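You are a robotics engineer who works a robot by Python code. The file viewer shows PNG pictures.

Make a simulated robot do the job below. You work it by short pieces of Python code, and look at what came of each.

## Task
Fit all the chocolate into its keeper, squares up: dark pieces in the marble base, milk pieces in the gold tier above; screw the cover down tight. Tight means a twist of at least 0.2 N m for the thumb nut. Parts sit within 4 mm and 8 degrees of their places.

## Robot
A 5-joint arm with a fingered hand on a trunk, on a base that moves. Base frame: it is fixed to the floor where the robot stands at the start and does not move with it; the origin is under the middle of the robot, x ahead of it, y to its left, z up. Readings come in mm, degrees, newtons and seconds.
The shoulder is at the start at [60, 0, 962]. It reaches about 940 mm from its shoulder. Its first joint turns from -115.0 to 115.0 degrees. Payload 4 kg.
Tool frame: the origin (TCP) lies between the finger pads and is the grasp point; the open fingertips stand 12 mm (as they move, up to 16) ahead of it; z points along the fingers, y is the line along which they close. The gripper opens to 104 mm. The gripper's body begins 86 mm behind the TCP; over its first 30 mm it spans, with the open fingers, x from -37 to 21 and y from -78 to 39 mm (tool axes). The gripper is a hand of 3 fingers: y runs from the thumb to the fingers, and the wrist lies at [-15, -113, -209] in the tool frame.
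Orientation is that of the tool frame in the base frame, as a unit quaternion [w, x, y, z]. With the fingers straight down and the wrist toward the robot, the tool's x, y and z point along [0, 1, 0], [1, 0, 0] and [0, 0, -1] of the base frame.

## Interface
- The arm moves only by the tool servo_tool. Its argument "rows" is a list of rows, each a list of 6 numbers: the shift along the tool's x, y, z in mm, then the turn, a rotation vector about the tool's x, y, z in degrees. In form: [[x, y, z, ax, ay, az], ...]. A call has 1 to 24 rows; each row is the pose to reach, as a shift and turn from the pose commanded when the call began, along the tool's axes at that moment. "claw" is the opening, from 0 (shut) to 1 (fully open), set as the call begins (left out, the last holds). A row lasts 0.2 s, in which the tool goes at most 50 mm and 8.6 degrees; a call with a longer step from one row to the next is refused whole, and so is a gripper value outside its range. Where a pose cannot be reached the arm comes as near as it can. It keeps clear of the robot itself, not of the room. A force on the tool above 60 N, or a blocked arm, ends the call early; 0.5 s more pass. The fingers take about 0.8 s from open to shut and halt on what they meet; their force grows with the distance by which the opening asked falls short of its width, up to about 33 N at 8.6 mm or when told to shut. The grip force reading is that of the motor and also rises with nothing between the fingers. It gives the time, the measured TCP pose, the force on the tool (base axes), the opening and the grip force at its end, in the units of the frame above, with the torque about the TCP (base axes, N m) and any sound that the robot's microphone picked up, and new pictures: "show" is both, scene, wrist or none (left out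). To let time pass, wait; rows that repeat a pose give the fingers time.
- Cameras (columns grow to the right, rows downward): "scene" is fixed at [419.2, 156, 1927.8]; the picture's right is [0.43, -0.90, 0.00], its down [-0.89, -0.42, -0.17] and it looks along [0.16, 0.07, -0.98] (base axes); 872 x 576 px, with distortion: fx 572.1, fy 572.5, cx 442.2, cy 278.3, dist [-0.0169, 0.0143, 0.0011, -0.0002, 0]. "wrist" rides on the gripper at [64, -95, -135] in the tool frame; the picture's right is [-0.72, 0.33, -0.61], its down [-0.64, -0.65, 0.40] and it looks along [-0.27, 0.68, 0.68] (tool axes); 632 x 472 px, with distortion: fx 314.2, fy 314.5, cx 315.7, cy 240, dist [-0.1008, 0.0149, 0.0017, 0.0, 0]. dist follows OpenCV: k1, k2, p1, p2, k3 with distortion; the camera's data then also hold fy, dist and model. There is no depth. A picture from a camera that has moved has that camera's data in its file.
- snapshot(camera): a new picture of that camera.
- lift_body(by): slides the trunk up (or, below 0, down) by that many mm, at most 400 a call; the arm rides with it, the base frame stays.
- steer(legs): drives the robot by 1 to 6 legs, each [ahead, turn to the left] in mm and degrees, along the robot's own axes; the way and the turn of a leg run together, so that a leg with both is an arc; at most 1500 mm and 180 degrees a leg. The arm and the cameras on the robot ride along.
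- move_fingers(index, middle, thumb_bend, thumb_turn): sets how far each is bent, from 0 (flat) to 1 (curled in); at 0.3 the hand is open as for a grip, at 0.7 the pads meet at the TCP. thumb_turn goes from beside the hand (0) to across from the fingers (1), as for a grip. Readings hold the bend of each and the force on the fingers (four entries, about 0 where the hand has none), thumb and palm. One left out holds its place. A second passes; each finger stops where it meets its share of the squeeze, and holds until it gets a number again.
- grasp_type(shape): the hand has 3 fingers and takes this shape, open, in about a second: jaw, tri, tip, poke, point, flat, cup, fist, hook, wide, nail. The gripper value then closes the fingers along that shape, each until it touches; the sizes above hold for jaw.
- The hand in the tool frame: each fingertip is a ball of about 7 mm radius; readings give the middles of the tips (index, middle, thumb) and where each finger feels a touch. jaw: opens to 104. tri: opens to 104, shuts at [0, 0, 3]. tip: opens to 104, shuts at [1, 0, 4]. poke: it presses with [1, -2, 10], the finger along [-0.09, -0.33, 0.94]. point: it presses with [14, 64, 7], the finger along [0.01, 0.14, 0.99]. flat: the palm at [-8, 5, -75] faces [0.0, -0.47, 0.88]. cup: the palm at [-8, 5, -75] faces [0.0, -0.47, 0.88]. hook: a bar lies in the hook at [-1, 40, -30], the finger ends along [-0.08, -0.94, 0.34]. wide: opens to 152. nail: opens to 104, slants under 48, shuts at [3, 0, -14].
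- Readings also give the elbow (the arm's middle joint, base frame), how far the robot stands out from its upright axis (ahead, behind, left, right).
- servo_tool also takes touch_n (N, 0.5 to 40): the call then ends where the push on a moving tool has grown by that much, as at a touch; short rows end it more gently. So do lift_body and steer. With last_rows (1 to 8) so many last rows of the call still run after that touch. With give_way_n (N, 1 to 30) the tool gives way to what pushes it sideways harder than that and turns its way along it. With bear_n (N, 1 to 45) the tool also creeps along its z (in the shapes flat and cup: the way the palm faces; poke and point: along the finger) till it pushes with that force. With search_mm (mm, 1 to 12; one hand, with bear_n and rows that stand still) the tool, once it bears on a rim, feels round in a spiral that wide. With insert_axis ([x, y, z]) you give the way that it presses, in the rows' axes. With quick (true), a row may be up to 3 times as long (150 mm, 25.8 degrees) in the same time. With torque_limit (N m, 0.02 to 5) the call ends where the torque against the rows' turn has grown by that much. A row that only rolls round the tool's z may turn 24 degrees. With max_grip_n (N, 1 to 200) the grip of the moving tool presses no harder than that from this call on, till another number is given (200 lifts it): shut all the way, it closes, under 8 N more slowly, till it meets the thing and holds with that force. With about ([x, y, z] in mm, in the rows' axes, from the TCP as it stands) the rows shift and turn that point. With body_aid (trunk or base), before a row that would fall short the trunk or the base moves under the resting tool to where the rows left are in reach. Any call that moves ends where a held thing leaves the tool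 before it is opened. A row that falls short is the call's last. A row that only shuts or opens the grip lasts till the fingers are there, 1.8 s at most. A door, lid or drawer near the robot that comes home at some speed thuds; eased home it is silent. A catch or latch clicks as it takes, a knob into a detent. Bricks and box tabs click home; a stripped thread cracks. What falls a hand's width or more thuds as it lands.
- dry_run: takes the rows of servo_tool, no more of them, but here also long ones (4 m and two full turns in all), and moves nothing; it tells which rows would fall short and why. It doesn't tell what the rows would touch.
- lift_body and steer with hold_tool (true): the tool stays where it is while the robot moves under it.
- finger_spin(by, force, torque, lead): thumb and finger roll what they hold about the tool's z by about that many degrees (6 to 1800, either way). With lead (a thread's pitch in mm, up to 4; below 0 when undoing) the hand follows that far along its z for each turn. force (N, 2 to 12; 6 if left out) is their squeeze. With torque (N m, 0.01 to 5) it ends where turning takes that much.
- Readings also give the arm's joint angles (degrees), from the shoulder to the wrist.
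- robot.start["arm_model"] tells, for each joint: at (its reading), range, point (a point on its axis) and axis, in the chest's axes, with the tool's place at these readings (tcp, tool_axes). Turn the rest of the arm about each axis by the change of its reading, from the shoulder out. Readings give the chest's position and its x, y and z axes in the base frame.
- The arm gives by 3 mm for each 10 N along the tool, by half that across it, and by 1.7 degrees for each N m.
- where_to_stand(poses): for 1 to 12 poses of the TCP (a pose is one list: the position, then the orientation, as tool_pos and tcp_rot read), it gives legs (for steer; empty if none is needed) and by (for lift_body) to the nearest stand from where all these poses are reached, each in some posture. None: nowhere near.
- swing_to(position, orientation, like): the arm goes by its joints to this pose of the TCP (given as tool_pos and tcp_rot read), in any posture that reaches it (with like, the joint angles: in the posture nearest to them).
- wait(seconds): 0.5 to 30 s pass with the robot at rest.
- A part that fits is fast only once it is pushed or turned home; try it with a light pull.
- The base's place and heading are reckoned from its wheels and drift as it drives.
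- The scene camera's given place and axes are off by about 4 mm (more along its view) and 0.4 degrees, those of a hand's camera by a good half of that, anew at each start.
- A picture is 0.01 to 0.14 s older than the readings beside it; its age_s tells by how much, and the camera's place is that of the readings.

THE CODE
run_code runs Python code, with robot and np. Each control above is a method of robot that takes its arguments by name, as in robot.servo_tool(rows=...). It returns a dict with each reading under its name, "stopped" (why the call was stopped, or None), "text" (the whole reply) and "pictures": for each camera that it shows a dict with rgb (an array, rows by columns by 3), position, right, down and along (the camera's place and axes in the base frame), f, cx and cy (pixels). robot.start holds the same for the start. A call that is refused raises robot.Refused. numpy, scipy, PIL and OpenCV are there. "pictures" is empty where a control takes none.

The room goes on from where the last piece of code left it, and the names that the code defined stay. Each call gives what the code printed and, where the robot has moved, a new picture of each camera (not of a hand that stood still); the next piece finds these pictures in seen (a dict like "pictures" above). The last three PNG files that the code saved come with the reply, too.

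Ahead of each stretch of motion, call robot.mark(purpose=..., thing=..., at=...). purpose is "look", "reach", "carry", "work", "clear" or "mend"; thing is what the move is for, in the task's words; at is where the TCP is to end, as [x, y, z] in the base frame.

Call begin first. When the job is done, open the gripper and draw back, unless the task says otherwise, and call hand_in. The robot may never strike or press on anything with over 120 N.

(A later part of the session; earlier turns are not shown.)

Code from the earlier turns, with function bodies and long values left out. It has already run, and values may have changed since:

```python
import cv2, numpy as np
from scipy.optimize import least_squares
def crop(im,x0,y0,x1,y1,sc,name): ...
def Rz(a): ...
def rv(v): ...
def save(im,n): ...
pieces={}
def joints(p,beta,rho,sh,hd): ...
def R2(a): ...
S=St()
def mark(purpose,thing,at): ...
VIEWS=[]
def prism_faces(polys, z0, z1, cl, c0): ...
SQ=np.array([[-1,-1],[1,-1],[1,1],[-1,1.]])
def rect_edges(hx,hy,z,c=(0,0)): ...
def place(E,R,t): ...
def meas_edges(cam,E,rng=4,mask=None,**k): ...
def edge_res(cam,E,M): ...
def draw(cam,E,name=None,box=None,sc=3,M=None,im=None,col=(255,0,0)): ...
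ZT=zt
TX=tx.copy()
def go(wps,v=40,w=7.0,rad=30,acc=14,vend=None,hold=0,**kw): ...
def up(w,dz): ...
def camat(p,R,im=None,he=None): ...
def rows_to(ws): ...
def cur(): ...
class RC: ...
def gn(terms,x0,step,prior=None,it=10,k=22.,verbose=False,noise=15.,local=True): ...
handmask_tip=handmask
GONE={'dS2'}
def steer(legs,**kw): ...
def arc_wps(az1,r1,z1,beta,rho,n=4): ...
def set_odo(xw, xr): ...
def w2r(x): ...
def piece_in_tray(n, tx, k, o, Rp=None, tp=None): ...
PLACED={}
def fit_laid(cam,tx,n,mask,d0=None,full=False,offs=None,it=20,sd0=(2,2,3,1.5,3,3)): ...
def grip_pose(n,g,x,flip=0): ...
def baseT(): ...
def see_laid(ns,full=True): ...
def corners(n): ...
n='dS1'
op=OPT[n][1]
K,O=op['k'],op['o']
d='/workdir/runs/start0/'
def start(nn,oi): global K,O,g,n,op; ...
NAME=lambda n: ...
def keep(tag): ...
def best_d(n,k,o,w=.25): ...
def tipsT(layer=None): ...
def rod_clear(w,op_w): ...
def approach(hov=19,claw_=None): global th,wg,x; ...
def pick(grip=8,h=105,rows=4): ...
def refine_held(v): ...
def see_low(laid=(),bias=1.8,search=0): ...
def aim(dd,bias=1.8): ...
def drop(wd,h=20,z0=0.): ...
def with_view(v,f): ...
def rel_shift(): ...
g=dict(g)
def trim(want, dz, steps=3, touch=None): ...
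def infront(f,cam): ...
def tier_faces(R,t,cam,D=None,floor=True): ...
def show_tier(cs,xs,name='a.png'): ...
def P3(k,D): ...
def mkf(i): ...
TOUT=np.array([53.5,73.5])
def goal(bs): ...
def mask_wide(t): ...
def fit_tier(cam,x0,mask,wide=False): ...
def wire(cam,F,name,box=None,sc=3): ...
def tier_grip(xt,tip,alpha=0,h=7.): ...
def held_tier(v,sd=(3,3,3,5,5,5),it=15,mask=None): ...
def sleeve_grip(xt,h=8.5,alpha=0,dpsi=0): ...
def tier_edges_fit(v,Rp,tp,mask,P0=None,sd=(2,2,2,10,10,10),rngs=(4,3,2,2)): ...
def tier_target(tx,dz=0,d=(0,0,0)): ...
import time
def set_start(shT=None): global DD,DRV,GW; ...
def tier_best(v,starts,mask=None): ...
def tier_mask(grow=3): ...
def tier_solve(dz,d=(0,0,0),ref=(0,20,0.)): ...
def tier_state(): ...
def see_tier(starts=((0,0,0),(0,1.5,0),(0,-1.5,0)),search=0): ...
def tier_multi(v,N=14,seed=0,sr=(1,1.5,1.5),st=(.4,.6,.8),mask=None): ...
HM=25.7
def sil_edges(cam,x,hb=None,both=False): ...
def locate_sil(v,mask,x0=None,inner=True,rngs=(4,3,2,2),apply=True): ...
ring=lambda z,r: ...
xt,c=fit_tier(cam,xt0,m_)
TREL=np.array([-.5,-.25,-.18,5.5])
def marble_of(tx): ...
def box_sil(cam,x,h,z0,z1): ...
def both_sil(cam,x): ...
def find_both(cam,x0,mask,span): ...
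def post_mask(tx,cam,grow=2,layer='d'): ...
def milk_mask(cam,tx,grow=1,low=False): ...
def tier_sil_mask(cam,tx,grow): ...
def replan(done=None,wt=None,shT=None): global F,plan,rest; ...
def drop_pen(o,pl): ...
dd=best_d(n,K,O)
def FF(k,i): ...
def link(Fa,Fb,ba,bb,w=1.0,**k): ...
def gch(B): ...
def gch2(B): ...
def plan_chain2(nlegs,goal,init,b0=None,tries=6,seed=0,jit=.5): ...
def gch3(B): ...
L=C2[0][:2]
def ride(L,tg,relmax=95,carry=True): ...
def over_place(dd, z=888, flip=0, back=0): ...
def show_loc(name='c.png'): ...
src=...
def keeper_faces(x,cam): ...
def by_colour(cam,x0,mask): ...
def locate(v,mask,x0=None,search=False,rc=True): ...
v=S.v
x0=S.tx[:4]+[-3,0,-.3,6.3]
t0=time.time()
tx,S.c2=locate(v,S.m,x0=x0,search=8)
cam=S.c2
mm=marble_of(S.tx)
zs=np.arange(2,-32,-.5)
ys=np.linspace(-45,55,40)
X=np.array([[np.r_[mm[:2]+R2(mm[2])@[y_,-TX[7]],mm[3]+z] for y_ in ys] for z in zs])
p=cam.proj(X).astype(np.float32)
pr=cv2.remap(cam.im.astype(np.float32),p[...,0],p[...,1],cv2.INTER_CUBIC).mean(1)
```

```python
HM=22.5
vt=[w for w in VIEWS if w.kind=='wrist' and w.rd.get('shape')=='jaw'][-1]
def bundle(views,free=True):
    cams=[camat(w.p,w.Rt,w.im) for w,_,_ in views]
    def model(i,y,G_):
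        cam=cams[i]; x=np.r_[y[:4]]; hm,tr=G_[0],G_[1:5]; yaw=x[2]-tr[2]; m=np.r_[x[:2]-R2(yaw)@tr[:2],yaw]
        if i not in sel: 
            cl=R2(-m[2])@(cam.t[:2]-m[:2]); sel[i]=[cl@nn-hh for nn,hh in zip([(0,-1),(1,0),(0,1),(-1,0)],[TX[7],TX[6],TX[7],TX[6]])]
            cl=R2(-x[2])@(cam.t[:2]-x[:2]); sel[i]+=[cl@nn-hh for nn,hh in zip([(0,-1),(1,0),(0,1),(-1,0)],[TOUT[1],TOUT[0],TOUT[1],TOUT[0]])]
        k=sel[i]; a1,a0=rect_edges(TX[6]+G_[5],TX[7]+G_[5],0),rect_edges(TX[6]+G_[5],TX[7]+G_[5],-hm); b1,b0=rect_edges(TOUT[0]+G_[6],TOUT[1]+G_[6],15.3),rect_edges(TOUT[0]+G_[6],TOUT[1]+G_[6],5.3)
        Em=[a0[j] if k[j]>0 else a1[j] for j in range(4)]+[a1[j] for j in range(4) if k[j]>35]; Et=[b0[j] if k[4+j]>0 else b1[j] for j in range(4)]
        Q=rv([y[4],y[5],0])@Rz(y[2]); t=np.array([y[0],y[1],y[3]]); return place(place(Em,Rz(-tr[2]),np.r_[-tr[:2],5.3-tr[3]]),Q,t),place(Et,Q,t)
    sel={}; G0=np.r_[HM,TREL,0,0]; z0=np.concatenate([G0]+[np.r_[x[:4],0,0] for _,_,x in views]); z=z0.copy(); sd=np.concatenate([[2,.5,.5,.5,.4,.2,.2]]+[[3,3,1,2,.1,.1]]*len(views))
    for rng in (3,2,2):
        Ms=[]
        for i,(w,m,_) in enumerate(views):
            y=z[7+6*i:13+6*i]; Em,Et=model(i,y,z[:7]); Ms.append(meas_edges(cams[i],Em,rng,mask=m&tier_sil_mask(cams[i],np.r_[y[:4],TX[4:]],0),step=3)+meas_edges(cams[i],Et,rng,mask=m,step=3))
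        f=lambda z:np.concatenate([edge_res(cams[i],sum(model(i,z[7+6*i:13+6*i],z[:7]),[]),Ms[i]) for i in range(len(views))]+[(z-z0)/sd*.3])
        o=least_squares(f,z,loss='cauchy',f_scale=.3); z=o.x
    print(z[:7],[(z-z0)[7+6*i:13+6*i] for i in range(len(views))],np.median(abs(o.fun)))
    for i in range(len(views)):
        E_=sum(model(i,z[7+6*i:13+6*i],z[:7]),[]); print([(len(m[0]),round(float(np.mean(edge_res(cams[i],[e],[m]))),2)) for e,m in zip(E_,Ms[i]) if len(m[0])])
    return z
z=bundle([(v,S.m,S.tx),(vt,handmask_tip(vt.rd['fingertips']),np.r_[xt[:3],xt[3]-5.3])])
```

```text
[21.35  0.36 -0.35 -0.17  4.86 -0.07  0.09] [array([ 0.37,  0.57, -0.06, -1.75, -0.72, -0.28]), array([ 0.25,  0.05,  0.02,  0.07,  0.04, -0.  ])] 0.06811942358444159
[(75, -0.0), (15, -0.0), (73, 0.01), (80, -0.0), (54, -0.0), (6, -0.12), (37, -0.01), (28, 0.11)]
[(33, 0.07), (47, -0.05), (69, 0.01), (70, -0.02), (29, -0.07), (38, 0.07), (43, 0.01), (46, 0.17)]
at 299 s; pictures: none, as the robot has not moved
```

```python
HM=21.6; TREL=np.array([.1,-.3,-.17,5.1])
src=r'''
def marble_tops(cam,x):
    m=marble_of(x); cl=R2(-m[2])@(cam.t[:2]-m[:2])
    return place([e for e,nn,hh in zip(rect_edges(TX[6],TX[7],0),[(0,-1),(1,0),(0,1),(-1,0)],[TX[7],TX[6],TX[7],TX[6]]) if cl@nn-hh>35],Rz(-TREL[2]),np.r_[-TREL[:2],5.3-TREL[3]])
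def locate(v,mask,x0=None,search=False,rc=True):
    cam=camat(S.p,S.R,v.im); x0=w2r(TX[:4]) if x0 is None else x0[:4]
    if search: x0=find_both(cam,x0,mask,search)
    x0=by_colour(cam,x0,mask)
    Em,Et=both_sil(cam,x0); Em=Em+marble_tops(cam,x0); k=len(Em); E=lambda y:place(Em+Et,rv([y[4],y[5],0])@Rz(y[2]),np.array([y[0],y[1],y[3]])); y0=np.r_[x0,0,0]; y=y0.copy()
    for rng in (2.5,2,1.5):
        tx=np.r_[y[:4],TX[4:]]; m=mask&milk_mask(cam,tx,0); EE=E(y)
        M=meas_edges(cam,EE[:k],rng,mask=m&tier_sil_mask(cam,tx,0),step=3)+meas_edges(cam,EE[k:],rng,mask=m,step=3)
        o=least_squares(lambda y:np.r_[edge_res(cam,E(y),M),(y-y0)/np.array([2,2,1,1,.06,.06])*.3],y,loss='cauchy',f_scale=.3); y=o.x
    S.M=M; S.E=E(y); S.cam0=cam; c=np.array([y[0],y[1],y[3]]); Q=rv([y[4],y[5],0]).T
    c2=cam.copy(); c2.R=Q@cam.R; c2.t=Q@(cam.t-c)+c; tx=np.r_[y[:4],TX[4:]]
    print('  tier moved',y[:4]-w2r(TX[:4]),'from colour',y[:4]-x0,'tilt',y[4:],'res %.2f n'%np.median(abs(o.fun)),[len(k[0]) for k in M])
    if rc:
        xt=np.r_[tx[:3],tx[3]+5.3]; T=RC(c2,lambda x,cc:tier_faces(Rz(x[2]),np.r_[x[:2],x[3]],cc),xt,mask=mask&milk_mask(c2,tx,1,True),m=3,ss=4); z0=xt[3]
        x,sd,c=gn([(T,[0,1,2,3])],xt,[.25,.25,.2,.3],it=12,k=30,prior=lambda y:(y[3:]-z0)/.3); e=x-xt; S.rc=np.r_[e[:2]@R2(tx[2]),e[2:]]; print('   by its faces',S.rc,'%.2f'%c); S.Tt=(T,x)
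    set_odo(TX,tx); S.tx=tx; return tx,c2
'''
open(d+'/lib36.py','w').write(src); exec(src)
tx,S.c2=locate(v,S.m); print(piece_in_tray(n,tx,K,O))
wp,tilt=aim(dd+[-.5,.8,0],0); print(tilt,rod_clear(wp,20))
go([up(wp,40),up(wp,17)],v=25,acc=8); see_low(bias=0); show_loc()
```

```text
tier moved [ 0.15  0.83 -0.08 -1.94] from colour [ 0.1   0.58 -0.01 -1.66] tilt [-0.61 -0.32] res 0.13 n [75, 15, 0, 73, 80, 54, 8, 34, 50]
   by its faces [-0.05 -0.46 -0.08  0.47] 4.62
(array([-5.78,  5.44, 61.83]), array([ 0.88,  1.81, -0.03]), (np.float64(60.75497269504001), np.float64(62.906166694121)))
1.4785276383920727 (np.float64(17.018941014096555), np.float64(24.445575704455564))
t 300.1 p [766.4, 154.1, 844.1] az 84.5 b 42.6 rho -30.4 oop -0.14 F [0.0, 1.1, -0.5] w 14.3 ff 3.9 stop None base [650.5, -418.3, 19.1] ch [650.6, -420.3, 1041.4]
  held [-0.07  0.17 -0.01 -0.22 -0.31  0.53] 3.58 [4.1, 4.1]
  tier moved [0.63 0.37 0.06 2.18] from colour [-0.22  0.42  0.07 -1.07] tilt [-0.72 -0.14] res 0.11 n [85, 3, 0, 71, 91, 51, 0, 32, 50]
   by its faces [-0.13 -0.76 -0.1   0.84] 4.84
  raw [-0.13 -0.04 16.22] est [-0.13 -0.04 16.22] turn [ 1.31  0.8  -0.61] z 15.6..16.8
  tips [ 19.   -44.87  23.95  18.38 -74.79  24.01]
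at 300 s; pictures: scene, wrist, b.png, a.png, c.png
```

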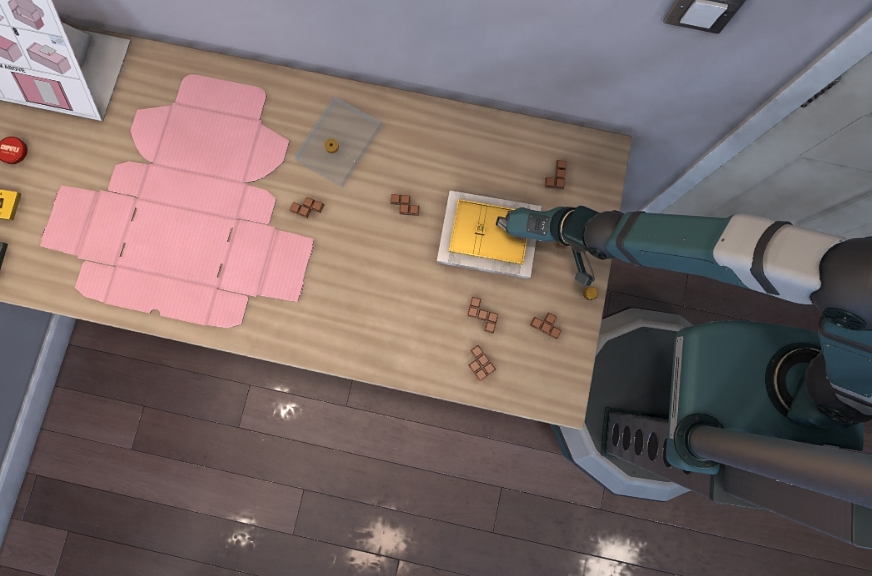

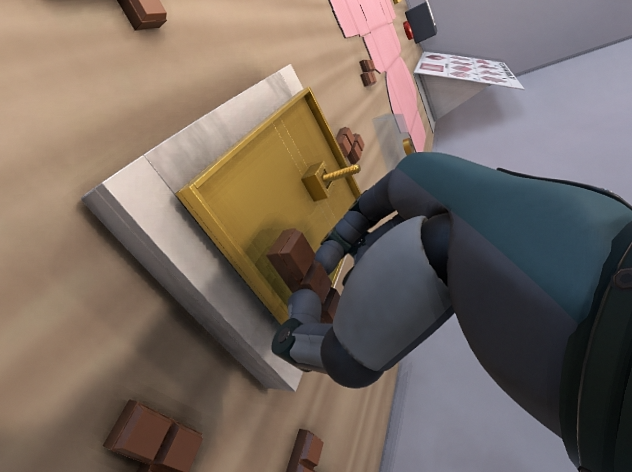

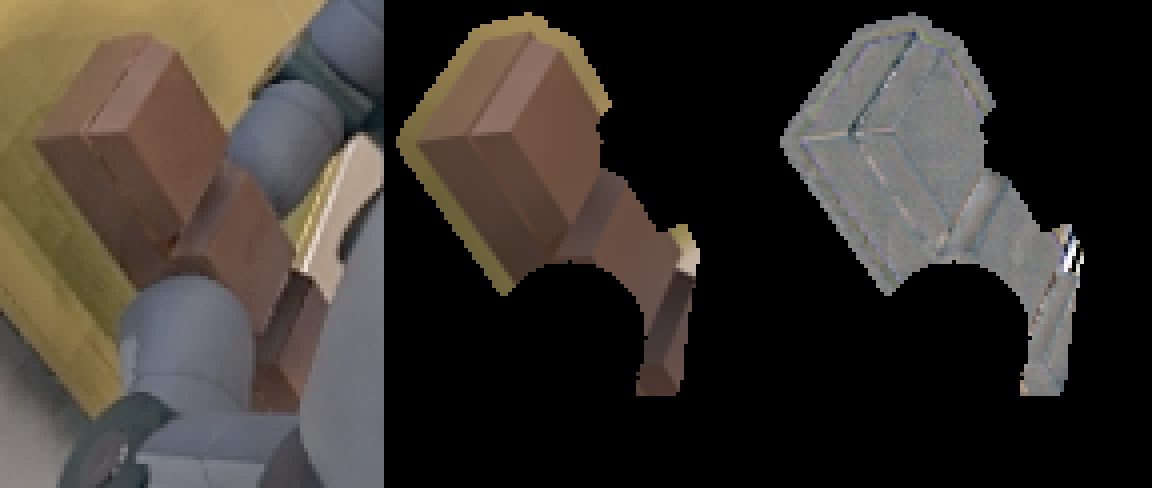

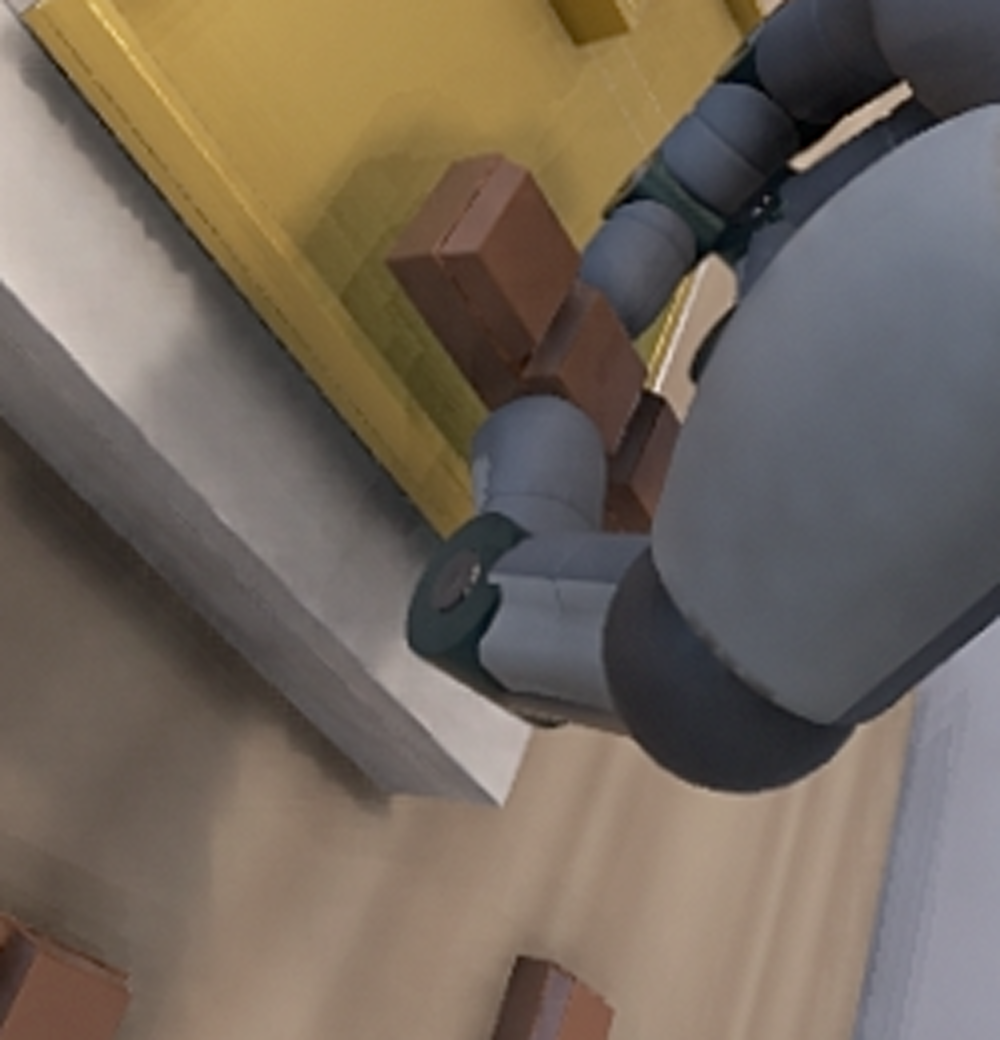

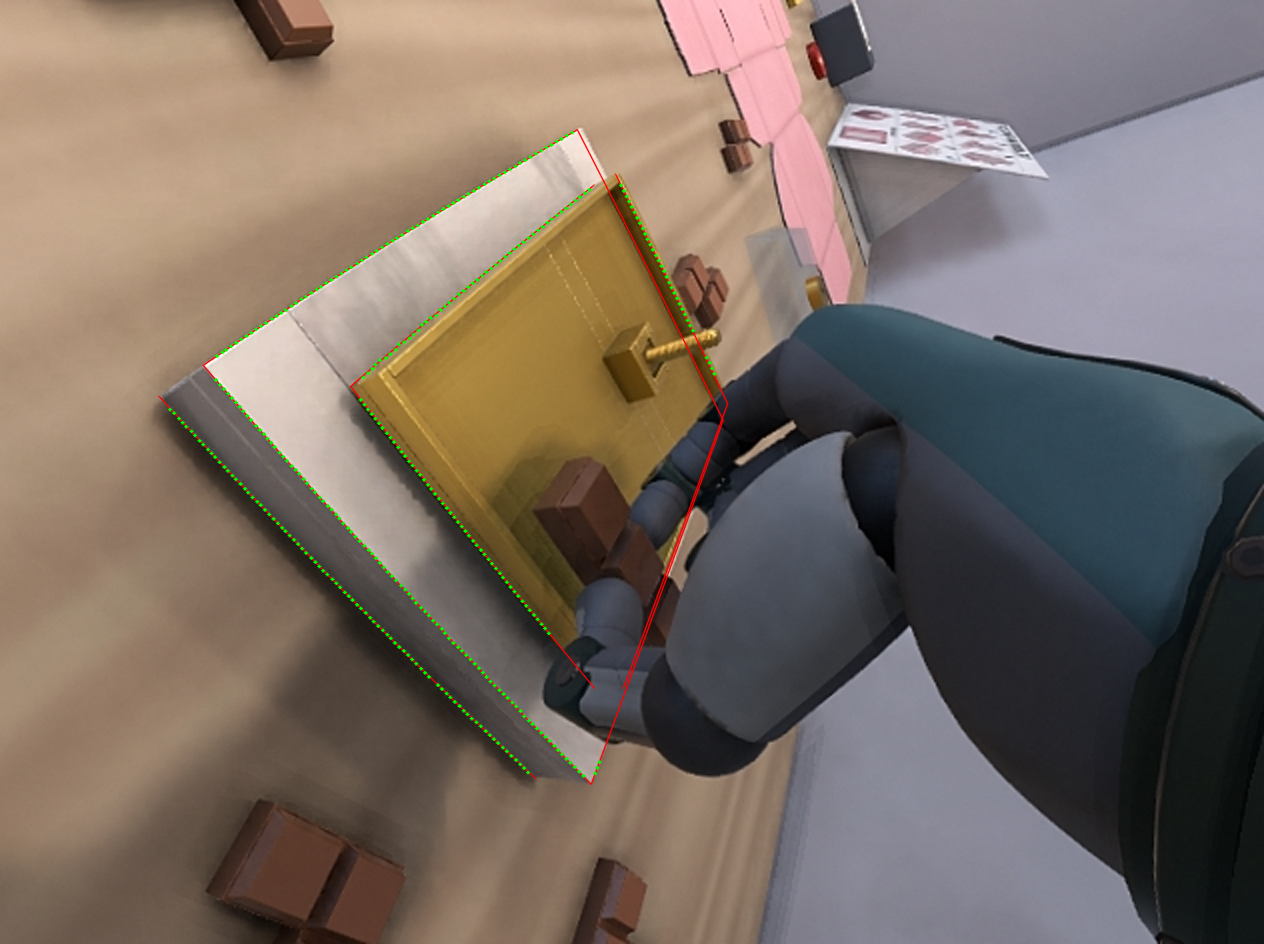

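```python
print(S.tx[:4],rel_shift()); trim(np.array([-.3,.1,0]),-9.6,steps=4,touch=1.5); see_low(bias=0); print(corners(n))
```

```text
[723.89 202.21  17.27 824.49] [0.66 1.38]
  trimmed [-0.21  0.06 -9.63 -0.9  -0.69] tilt 0.9 [-1.3, -0.1, 1.4] [4.1, 5.2] stopped in row 4: the force on t 301.4
  held [-0.07  0.24  0.02  0.1  -0.12 -0.33] 3.52 [4.1, 5.2]
  tier moved [-0.74 -0.58  0.04 -0.82] from colour [-0.22  0.21  0.06 -0.9 ] tilt [-0.8  -0.13] res 0.11 n [86, 3, 0, 71, 79, 48, 0, 30, 50]
   by its faces [-0.15 -0.96 -0.13  1.  ] 5.09
  raw [-0.33 -0.27  8.66] est [-0.33 -0.27  8.66] turn [-0.21  0.6   0.32] z 8.3..9.0
  tips [ 18.5  -45.04  15.84  18.23 -74.96  16.59]
[[ -9.81 -69.97   9.01]
 [ 49.25 -69.64   8.38]
 [ 49.14 -50.58   8.32]
 [ -9.91 -50.91   8.94]]
at 301 s; pictures: scene, wrist, b.png, a.png
```

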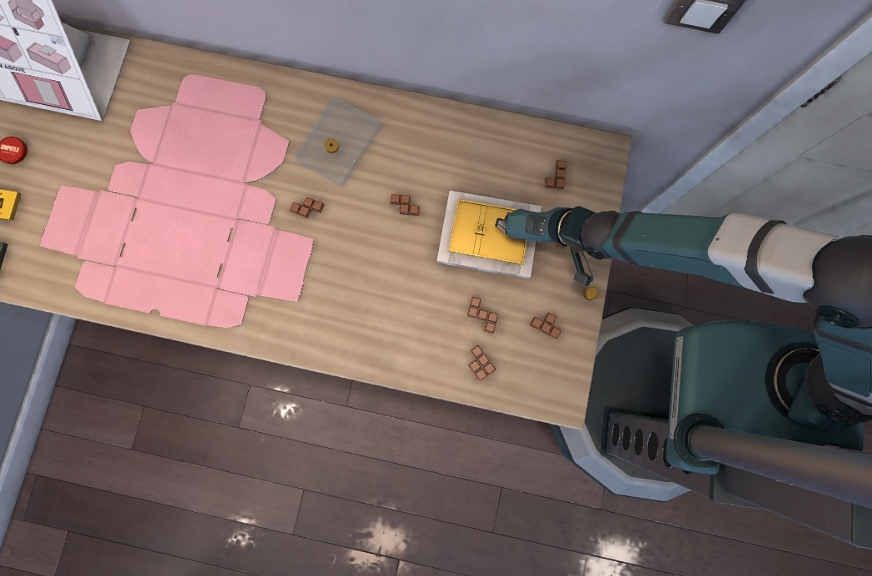

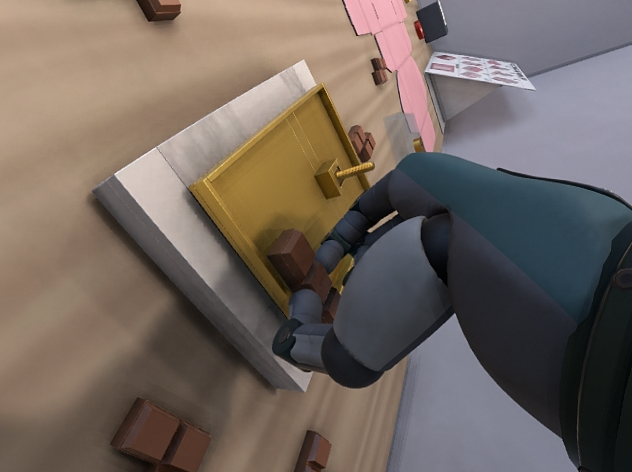

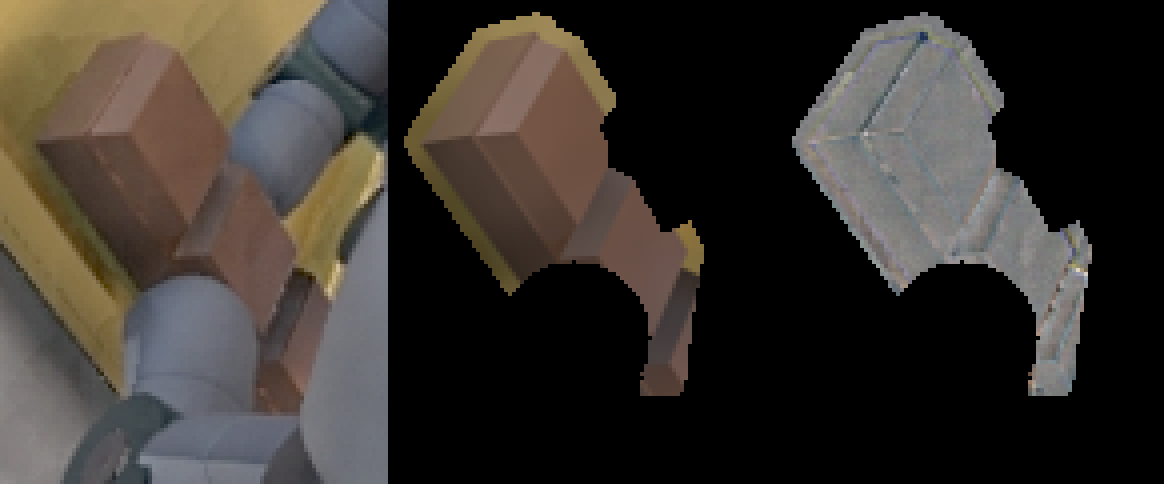

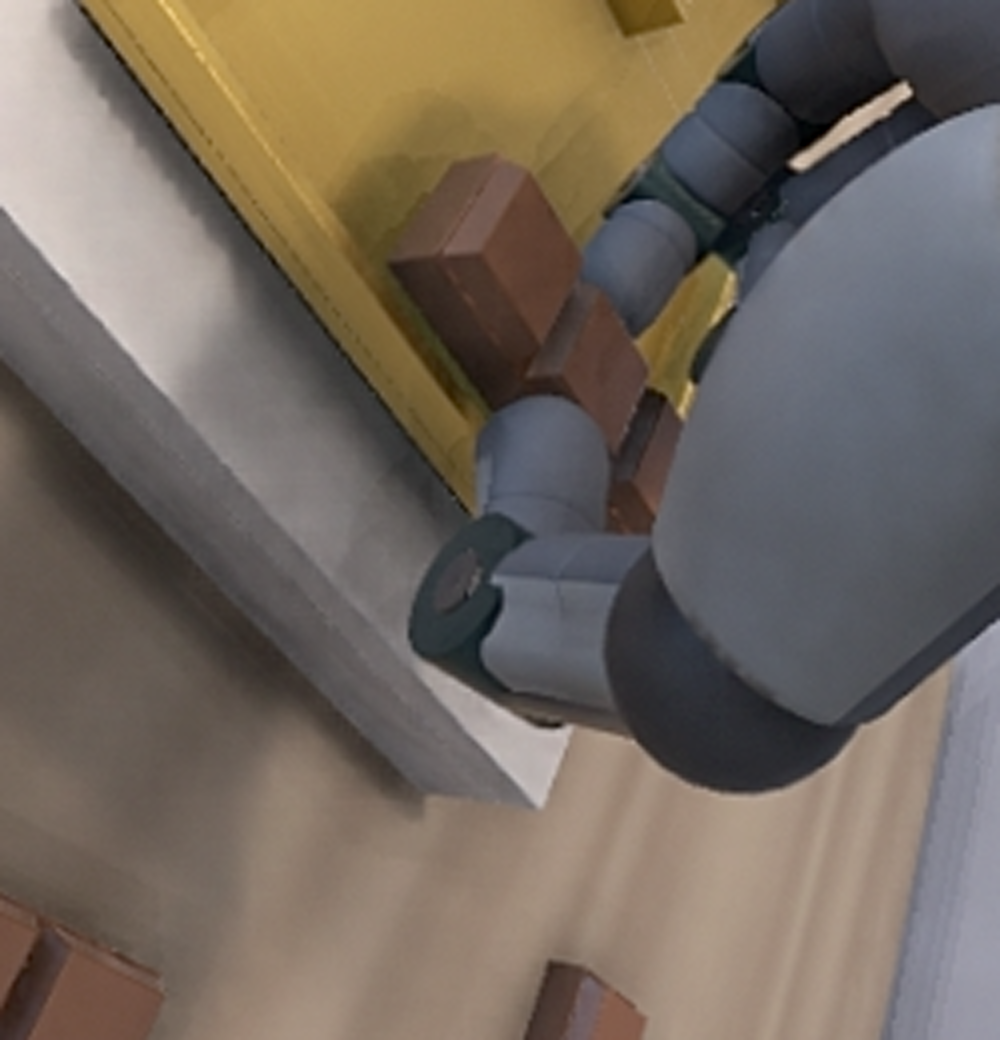

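```python
def tier6(cam,tx,mask,sdt=.15,sdz=2.,it=20):
    xt=np.r_[tx[:3],tx[3]+5.3,0,0]; f=lambda x,cc:tier_faces(rv([x[4],x[5],0])@Rz(x[2]),np.r_[x[:2],x[3]],cc); x=xt.copy()
    for rep in range(2):
        T=RC(cam,f,x,mask=mask&milk_mask(cam,tx,1,True),m=3,ss=4); x,sd,c=gn([(T,list(range(6)))],x,[.25,.25,.2,.3,.2,.2],it=it,k=30,prior=lambda y:(y-xt)[3:]/[sdz,sdt,sdt],noise=60.)
    S.Tt=(T,x); return np.r_[x[:3],x[3]-5.3,TX[4:]],x[4:],c
tx0=S.tx.copy(); xc=by_colour(S.cam0,tx0,S.m)
for nm,st,sdt in (('edge',tx0,.01),('col',np.r_[xc,TX[4:]],.01),('col',np.r_[xc,TX[4:]],.5)):
    t6,tl,c=tier6(S.cam0,st,S.m,sdt); S.tx=t6; print(nm,t6[:4]-tx0[:4],tl,'%.2f'%c,piece_in_tray(n,t6,K,O)[0],tipsT().ravel())
S.tx=np.r_[xc,TX[4:]]; print('colour',xc-tx0[:4],piece_in_tray(n,S.tx,K,O)[0],tipsT().ravel()); S.tx=tx0; print(S.r.get('touch'),S.r['fingertips'])
save(S.Tt[0].pic(S.Tt[1],2.5),'a.png')
```

```text
edge [-0.04  0.53 -0.04  0.36] [ 0. -0.] 4.68 [-0.42 -0.78  8.3 ] [ 18.41 -45.55  15.48  18.15 -75.47  16.23]
col [-0.03  0.51 -0.06  0.37] [ 0. -0.] 4.65 [-0.39 -0.75  8.29] [ 18.43 -45.52  15.47  18.18 -75.44  16.22]
col [-0.04  1.1  -0.05 -0.02] [ 0.25 -0.22] 4.66 [-0.57 -1.31  8.68] [ 18.25 -46.08  15.86  18.01 -76.    16.61]
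colour [ 0.23 -0.15 -0.09  0.66] [-0.41 -0.03  8.  ] [ 18.4  -44.8   15.19  18.17 -74.72  15.94]
[[1.6, 9.5, -13.9], None, [4.0, -10.1, -12.0]] [[2.4, 14.1, -14.0], [-8.6, -2.8, -54.5], [3.2, -15.8, -15.1]]
at 301 s; pictures: a.png
```

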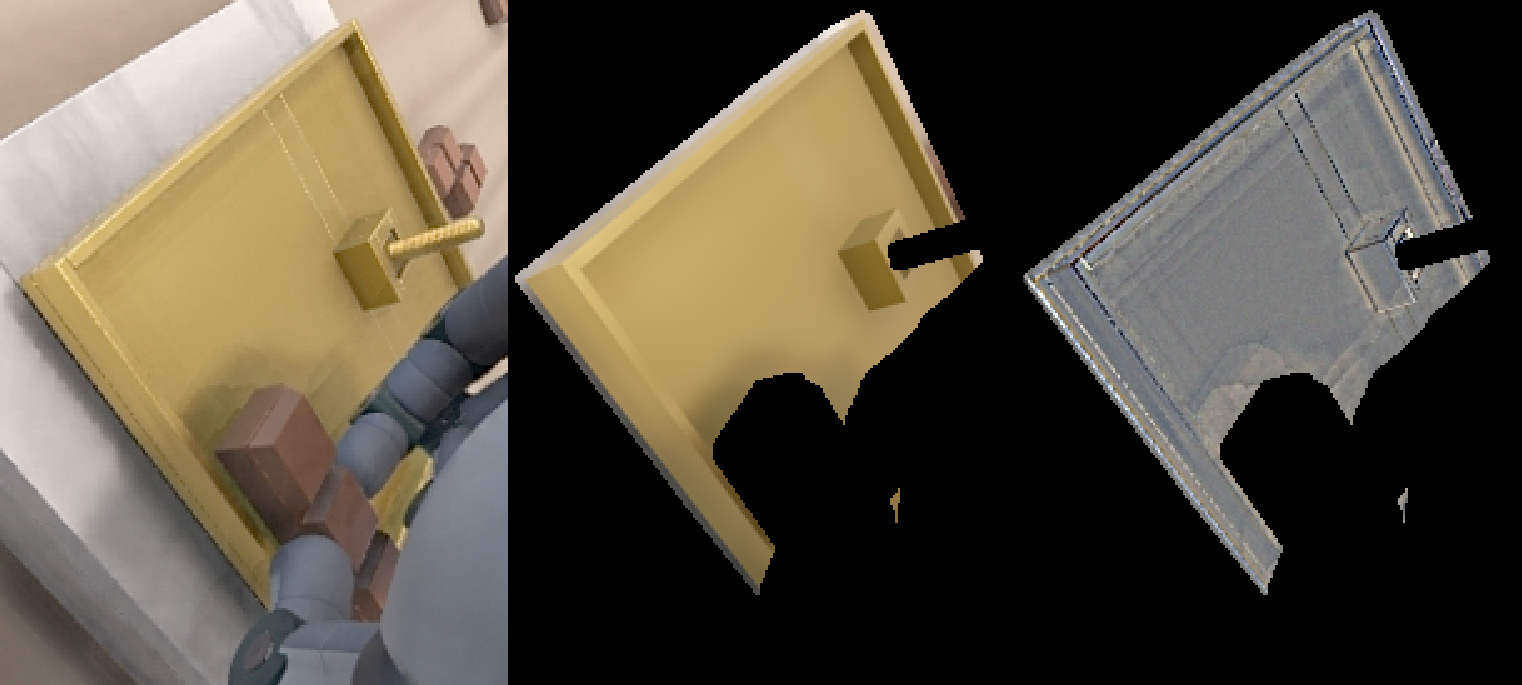

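```python
mark('clear',NAME(n),up(cur(),52)); drop(23,h=52,z0=.6); PLACED[n]=(K,O,np.array([0,.3,0])); GONE.add(n); see_laid([n]); t6,tl,c=tier6(S.cam0,S.tx,S.m,.01); print(t6[:4]-S.tx[:4],fit_laid(S.cam0,t6,n,S.m,full=True)[0])
```

```text
t 303.9 p [766.2, 153.7, 890.1] az 84.5 b 41.5 rho -31.3 oop 0.04 F [0.2, 0.3, 0.5] w 23.6 ff 0.0 stop None base [650.5, -418.3, 19.1] ch [650.5, -420.3, 1041.4]
  tier moved [0.72 0.71 0.01 1.51] from colour [ 0.01 -0.07 -0.04  0.41] tilt [-0.16  0.13] res 0.11 n [74, 32, 7, 72, 79, 54, 38, 8, 28]
   by its faces [-0.16 -0.05  0.06 -0.15] 4.28
  mI flat [0.4  1.13 0.71] 3.95 free [-0.07  0.4   0.58  0.97 -0.47 -0.19] 3.90 sd [0.01 0.01 0.03]
[-0.16  0.21  0.1  -0.38] [ 0.23  0.46  0.4   1.02 -0.33 -0.28]
at 304 s; pictures: scene, wrist, b.png, a.png
```

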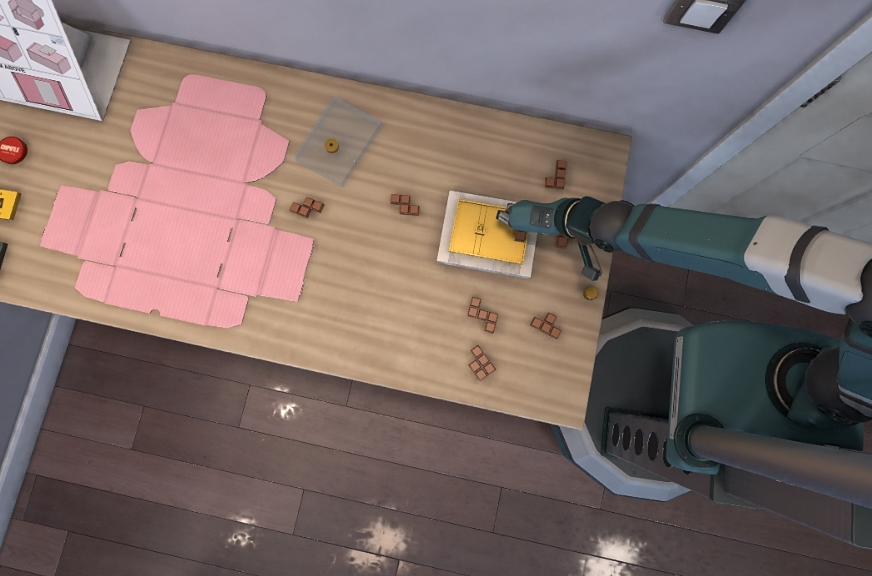

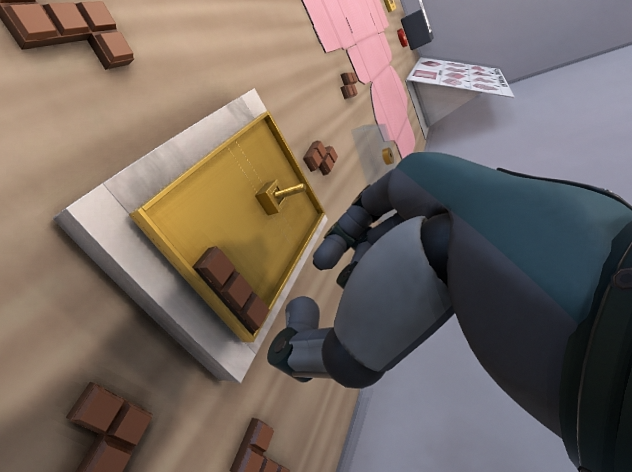

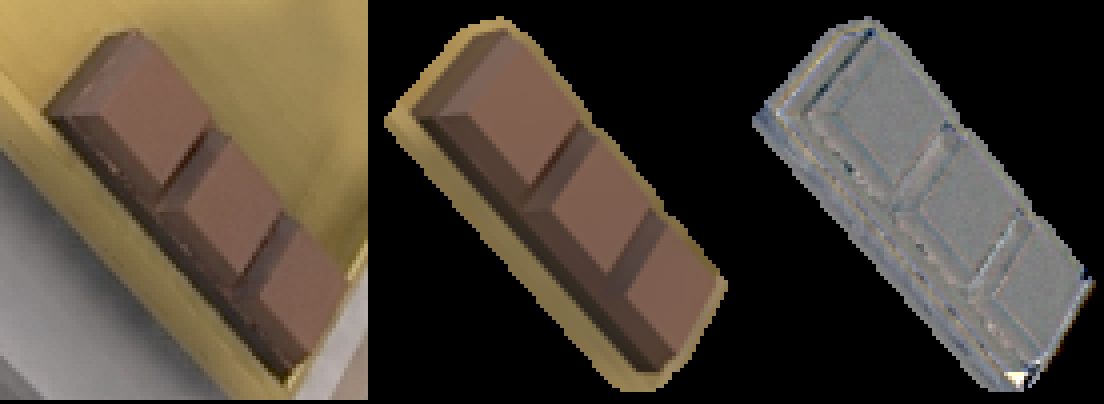

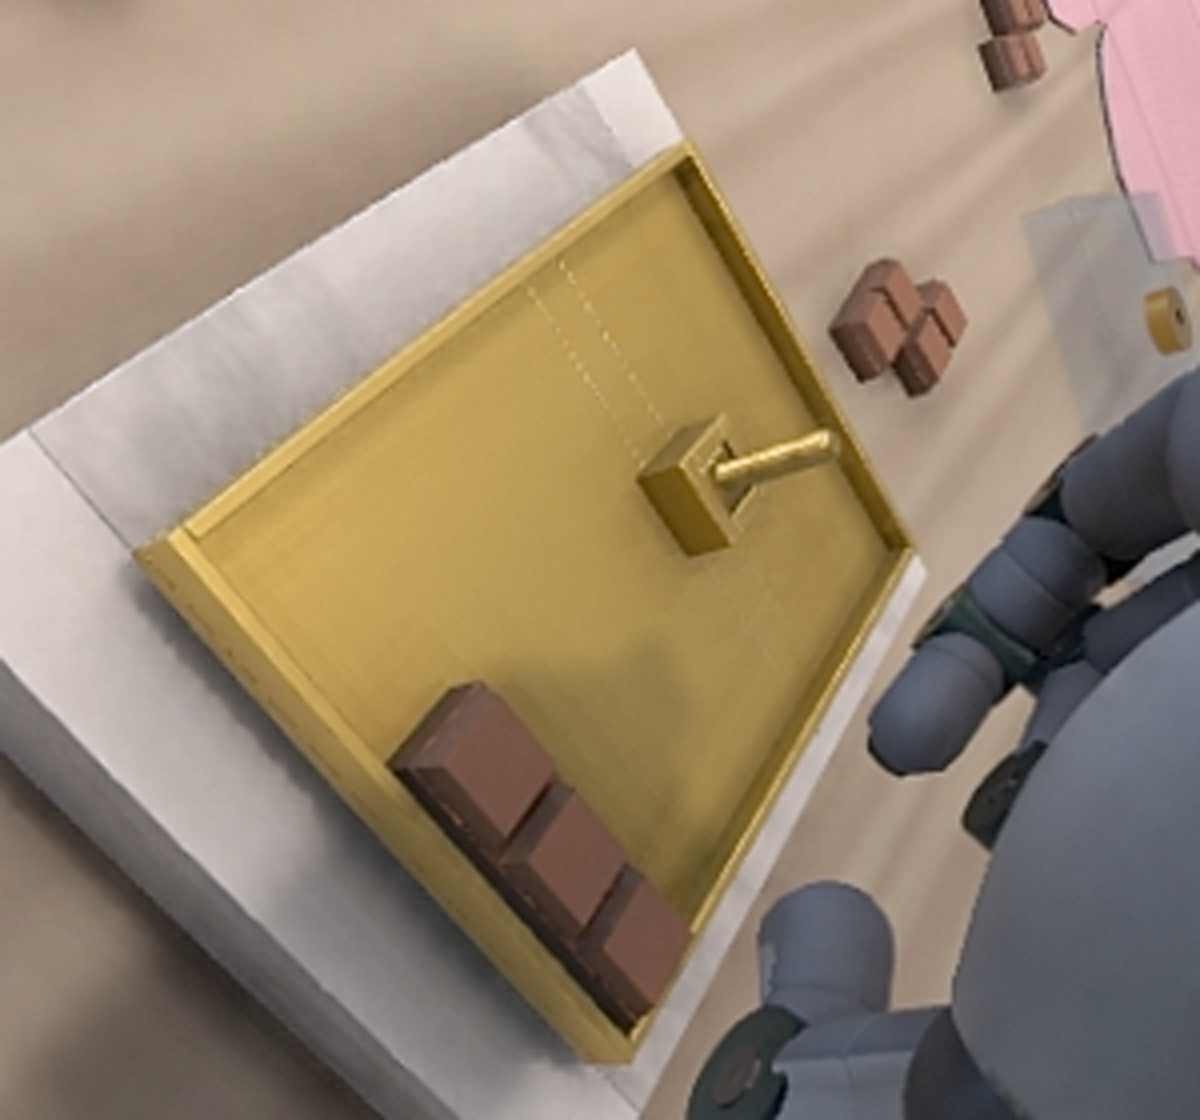

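```python
PLACED['mI']=(K,O,np.array([.3,.9,.6])); keep('cover'); start('mS2',2); x=w2r(np.r_[pieces[n]['x'],ZT]); wg,th=grip_pose(n,g,x,op['f1']); print(wg,th,joints(wg[:3],wg[3],wg[4],S.sh,S.hd),rod_clear(wg,47),rod_clear(up(wg,20),47)); print(robot.dry_run(rows=rows_to([up(wg,90),up(wg,19),up(wg,-3)]))['text'][:200])
```

```text
mS2 {'c': array([-19., -30.]), 'dir': 90, 'w': 39.0, 'off': np.float64(9.0), 'kind': 'face'} 0 [2 2]
[704.51 372.78 794.02  41.16 -28.53] -18.325104166230442 [-71.24  65.57  55.56  17.71 -28.53] (np.float64(51.533800852594965), np.float64(66.48154476112343)) (np.float64(62.66602355871434), np.float64(81.47432575759201))
every row is in reach
fingertips at the last pose, as now bent (base frame): [[691.0, 388.0, 803.0], [701.0, 367.0, 838.0], [706.0, 352.0, 804.0]]
at 304 s; pictures: scene, wrist
```

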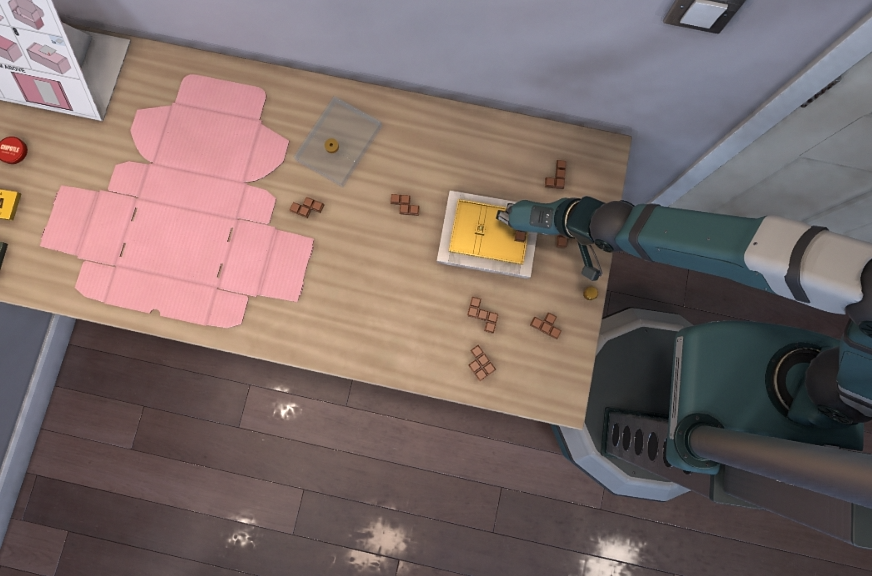

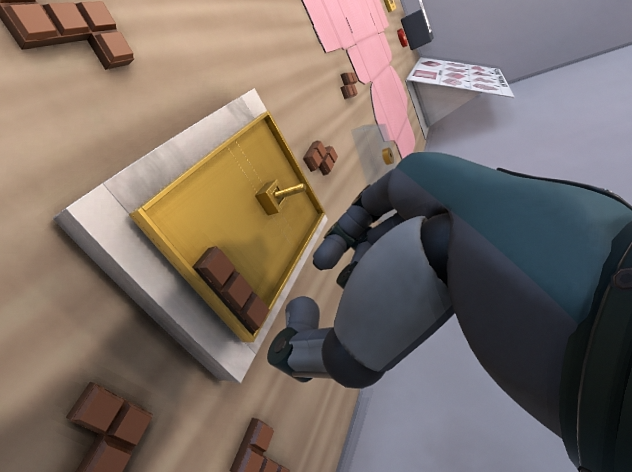

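```python
approach(); keep('cover'); pick(9,h=96); refine_held(S.vheld); dd=best_d(n,K,O); wp,tilt=aim(dd,0); print(tilt,rod_clear(wp,41),rod_clear(up(wp,10),41),rod_clear(up(wp,25),41),rod_clear(wp,47))
```

```text
t 306.4 p [705.2, 373.3, 813.2] az 90.4 b 41.2 rho -28.6 oop -0.05 F [0.6, -0.8, 0.3] w 47.2 ff 0.2 stop None base [650.5, -418.3, 19.1] ch [650.5, -420.3, 1041.4]
  seen mS2 [-1.28 -0.09  0.15  0.9 ] res 3.5 tips [-16.45   1.83  26.63 -15.59 -60.56  25.16]
[ -1.87  -0.6  -18.27  -0.02  -0.02] -18.38008698477691
  touch at 1.1 [-0.2, -0.4, 2.6] [0.0, 0.1, 0.0, 0.0, 2.5, 0.0] [None, None, [7.0, -27.6, -7.0]] 
  closed 310.6 35.6 8.9 [8.1, 0.0, 0.1, 0.1, 6.6, 0.0] [[2.2, 19.1, -11.8], None, [0.2, -20.4, -11.9]] [-0.4, 0.47, 1.86] None
  moved [-1.35 -0.55  0.44  0.33] tips [-19.79  -5.14   6.67 -18.49 -55.17   7.34]
t 312.6 p [702.3, 373.1, 890.6] az 90.6 b 41.2 rho -28.5 oop -0.03 F [-0.5, -0.6, -0.5] w 34.3 ff 3.8 stop None base [650.5, -418.3, 19.1] ch [650.5, -420.3, 1041.4]
  held shift [0.34 0.11 0.81 0.22 0.48 1.42] res 3.7 tips [-20.32  -5.28   7.43 -20.42 -54.9    8.92] [4.7, 4.7] [[1.9, 19.1, -12.6], None, [1.7, -20.0, -11.8]]
  refine [-0.02 -0.02  0.3   0.05 -0.03  0.06] 3.64
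  refine [ 0.01  0.01 -0.28 -0.09  0.08  0.01] 3.65
  best [ 0.12  0.   -0.  ] {'x+': 1.25, 'post': 1.14}
1.3741777581038888 (np.float64(11.719903857067338), np.float64(12.936270948159082)) (np.float64(13.61631673529168), np.float64(14.404228589716341)) (np.float64(15.465178139808293), np.float64(23.1612996311407)) (np.float64(11.719903857067338), np.float64(14.87716230676858))
at 313 s; pictures: scene, wrist, b.png
```

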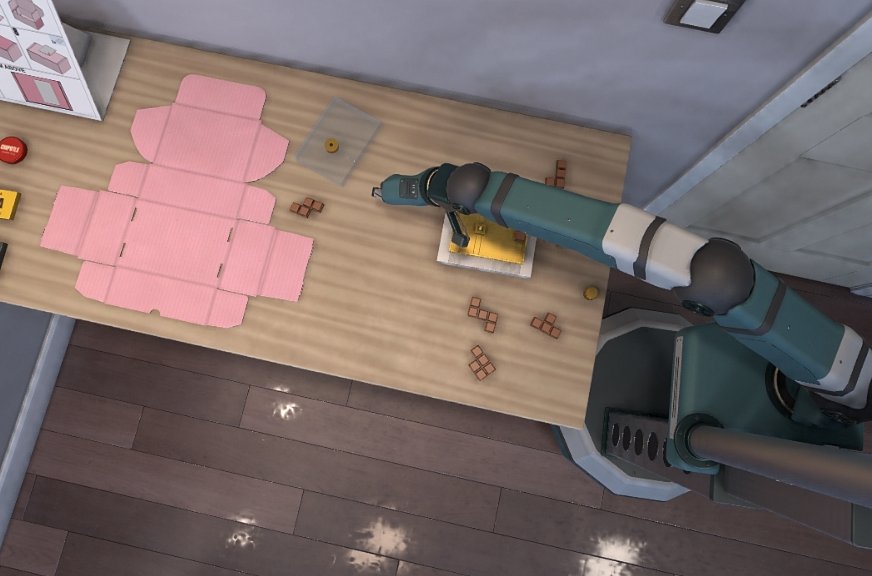

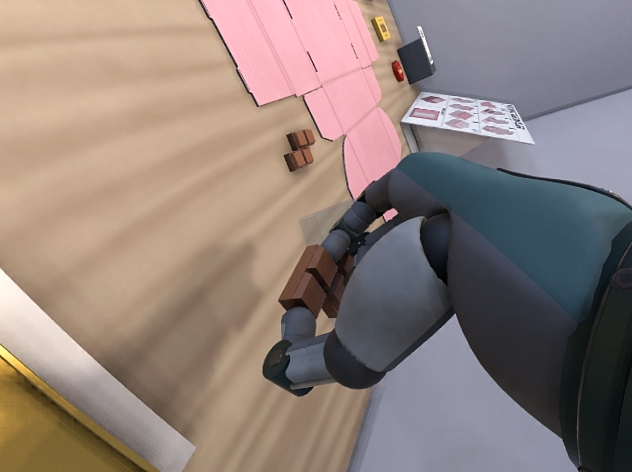

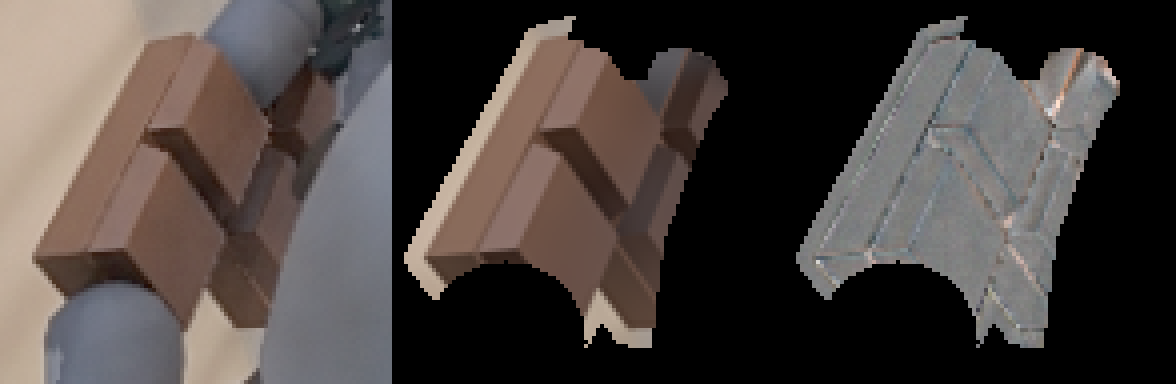

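```python
def hover(dd,h=19,z=62):
    wp,tilt=aim(dd,0); print('  tilt %.1f'%tilt); go([up(wp,z),up(wp,h)],v=40,rad=18,acc=10)
def check_faces():
    t6,tl,c=tier6(S.cam0,S.tx,S.m,.01); e=piece_in_tray(n,t6,K,O); print('  by the tier alone',e[0],e[1][2].round(2),'%.2f'%c); return t6
hover(dd); see_low(['mI'],bias=0); check_faces(); show_loc()
```

```text
tilt 1.4
t 314.8 p [746.5, 220.5, 848.2] az 86.7 b 41.1 rho -27.7 oop -0.08 F [-0.5, 0.5, 0.2] w 34.4 ff 4.0 stop None base [650.5, -418.3, 19.1] ch [650.5, -420.3, 1041.4]
  held [-0.2   0.19  0.    0.14 -0.19 -0.88] 3.89 [4.6, 4.6]
  tier moved [-0.04  0.2  -0.    0.95] from colour [ 0.08 -0.09 -0.08 -0.32] tilt [ 0.5  -0.25] res 0.10 n [42, 24, 9, 95, 81, 10, 37, 95]
   by its faces [ 0.18  0.09  0.09 -0.37] 4.54
  raw [ 0.24 -0.49 19.05] est [ 0.24 -0.49 19.05] turn [-0.03  0.83  1.02] z 18.8..19.3
    mI [ 0.5  -0.08 -0.11] sd [0.01 0.01] 4.5; mean [ 0.5  -0.08]
  tips [ 19.88  34.04  26.59  22.15 -15.63  27.12]
  by the tier alone [ 0.3  -0.41 18.97] 0.94 4.46
at 315 s; pictures: scene, wrist, b.png, a.png, c.png
```

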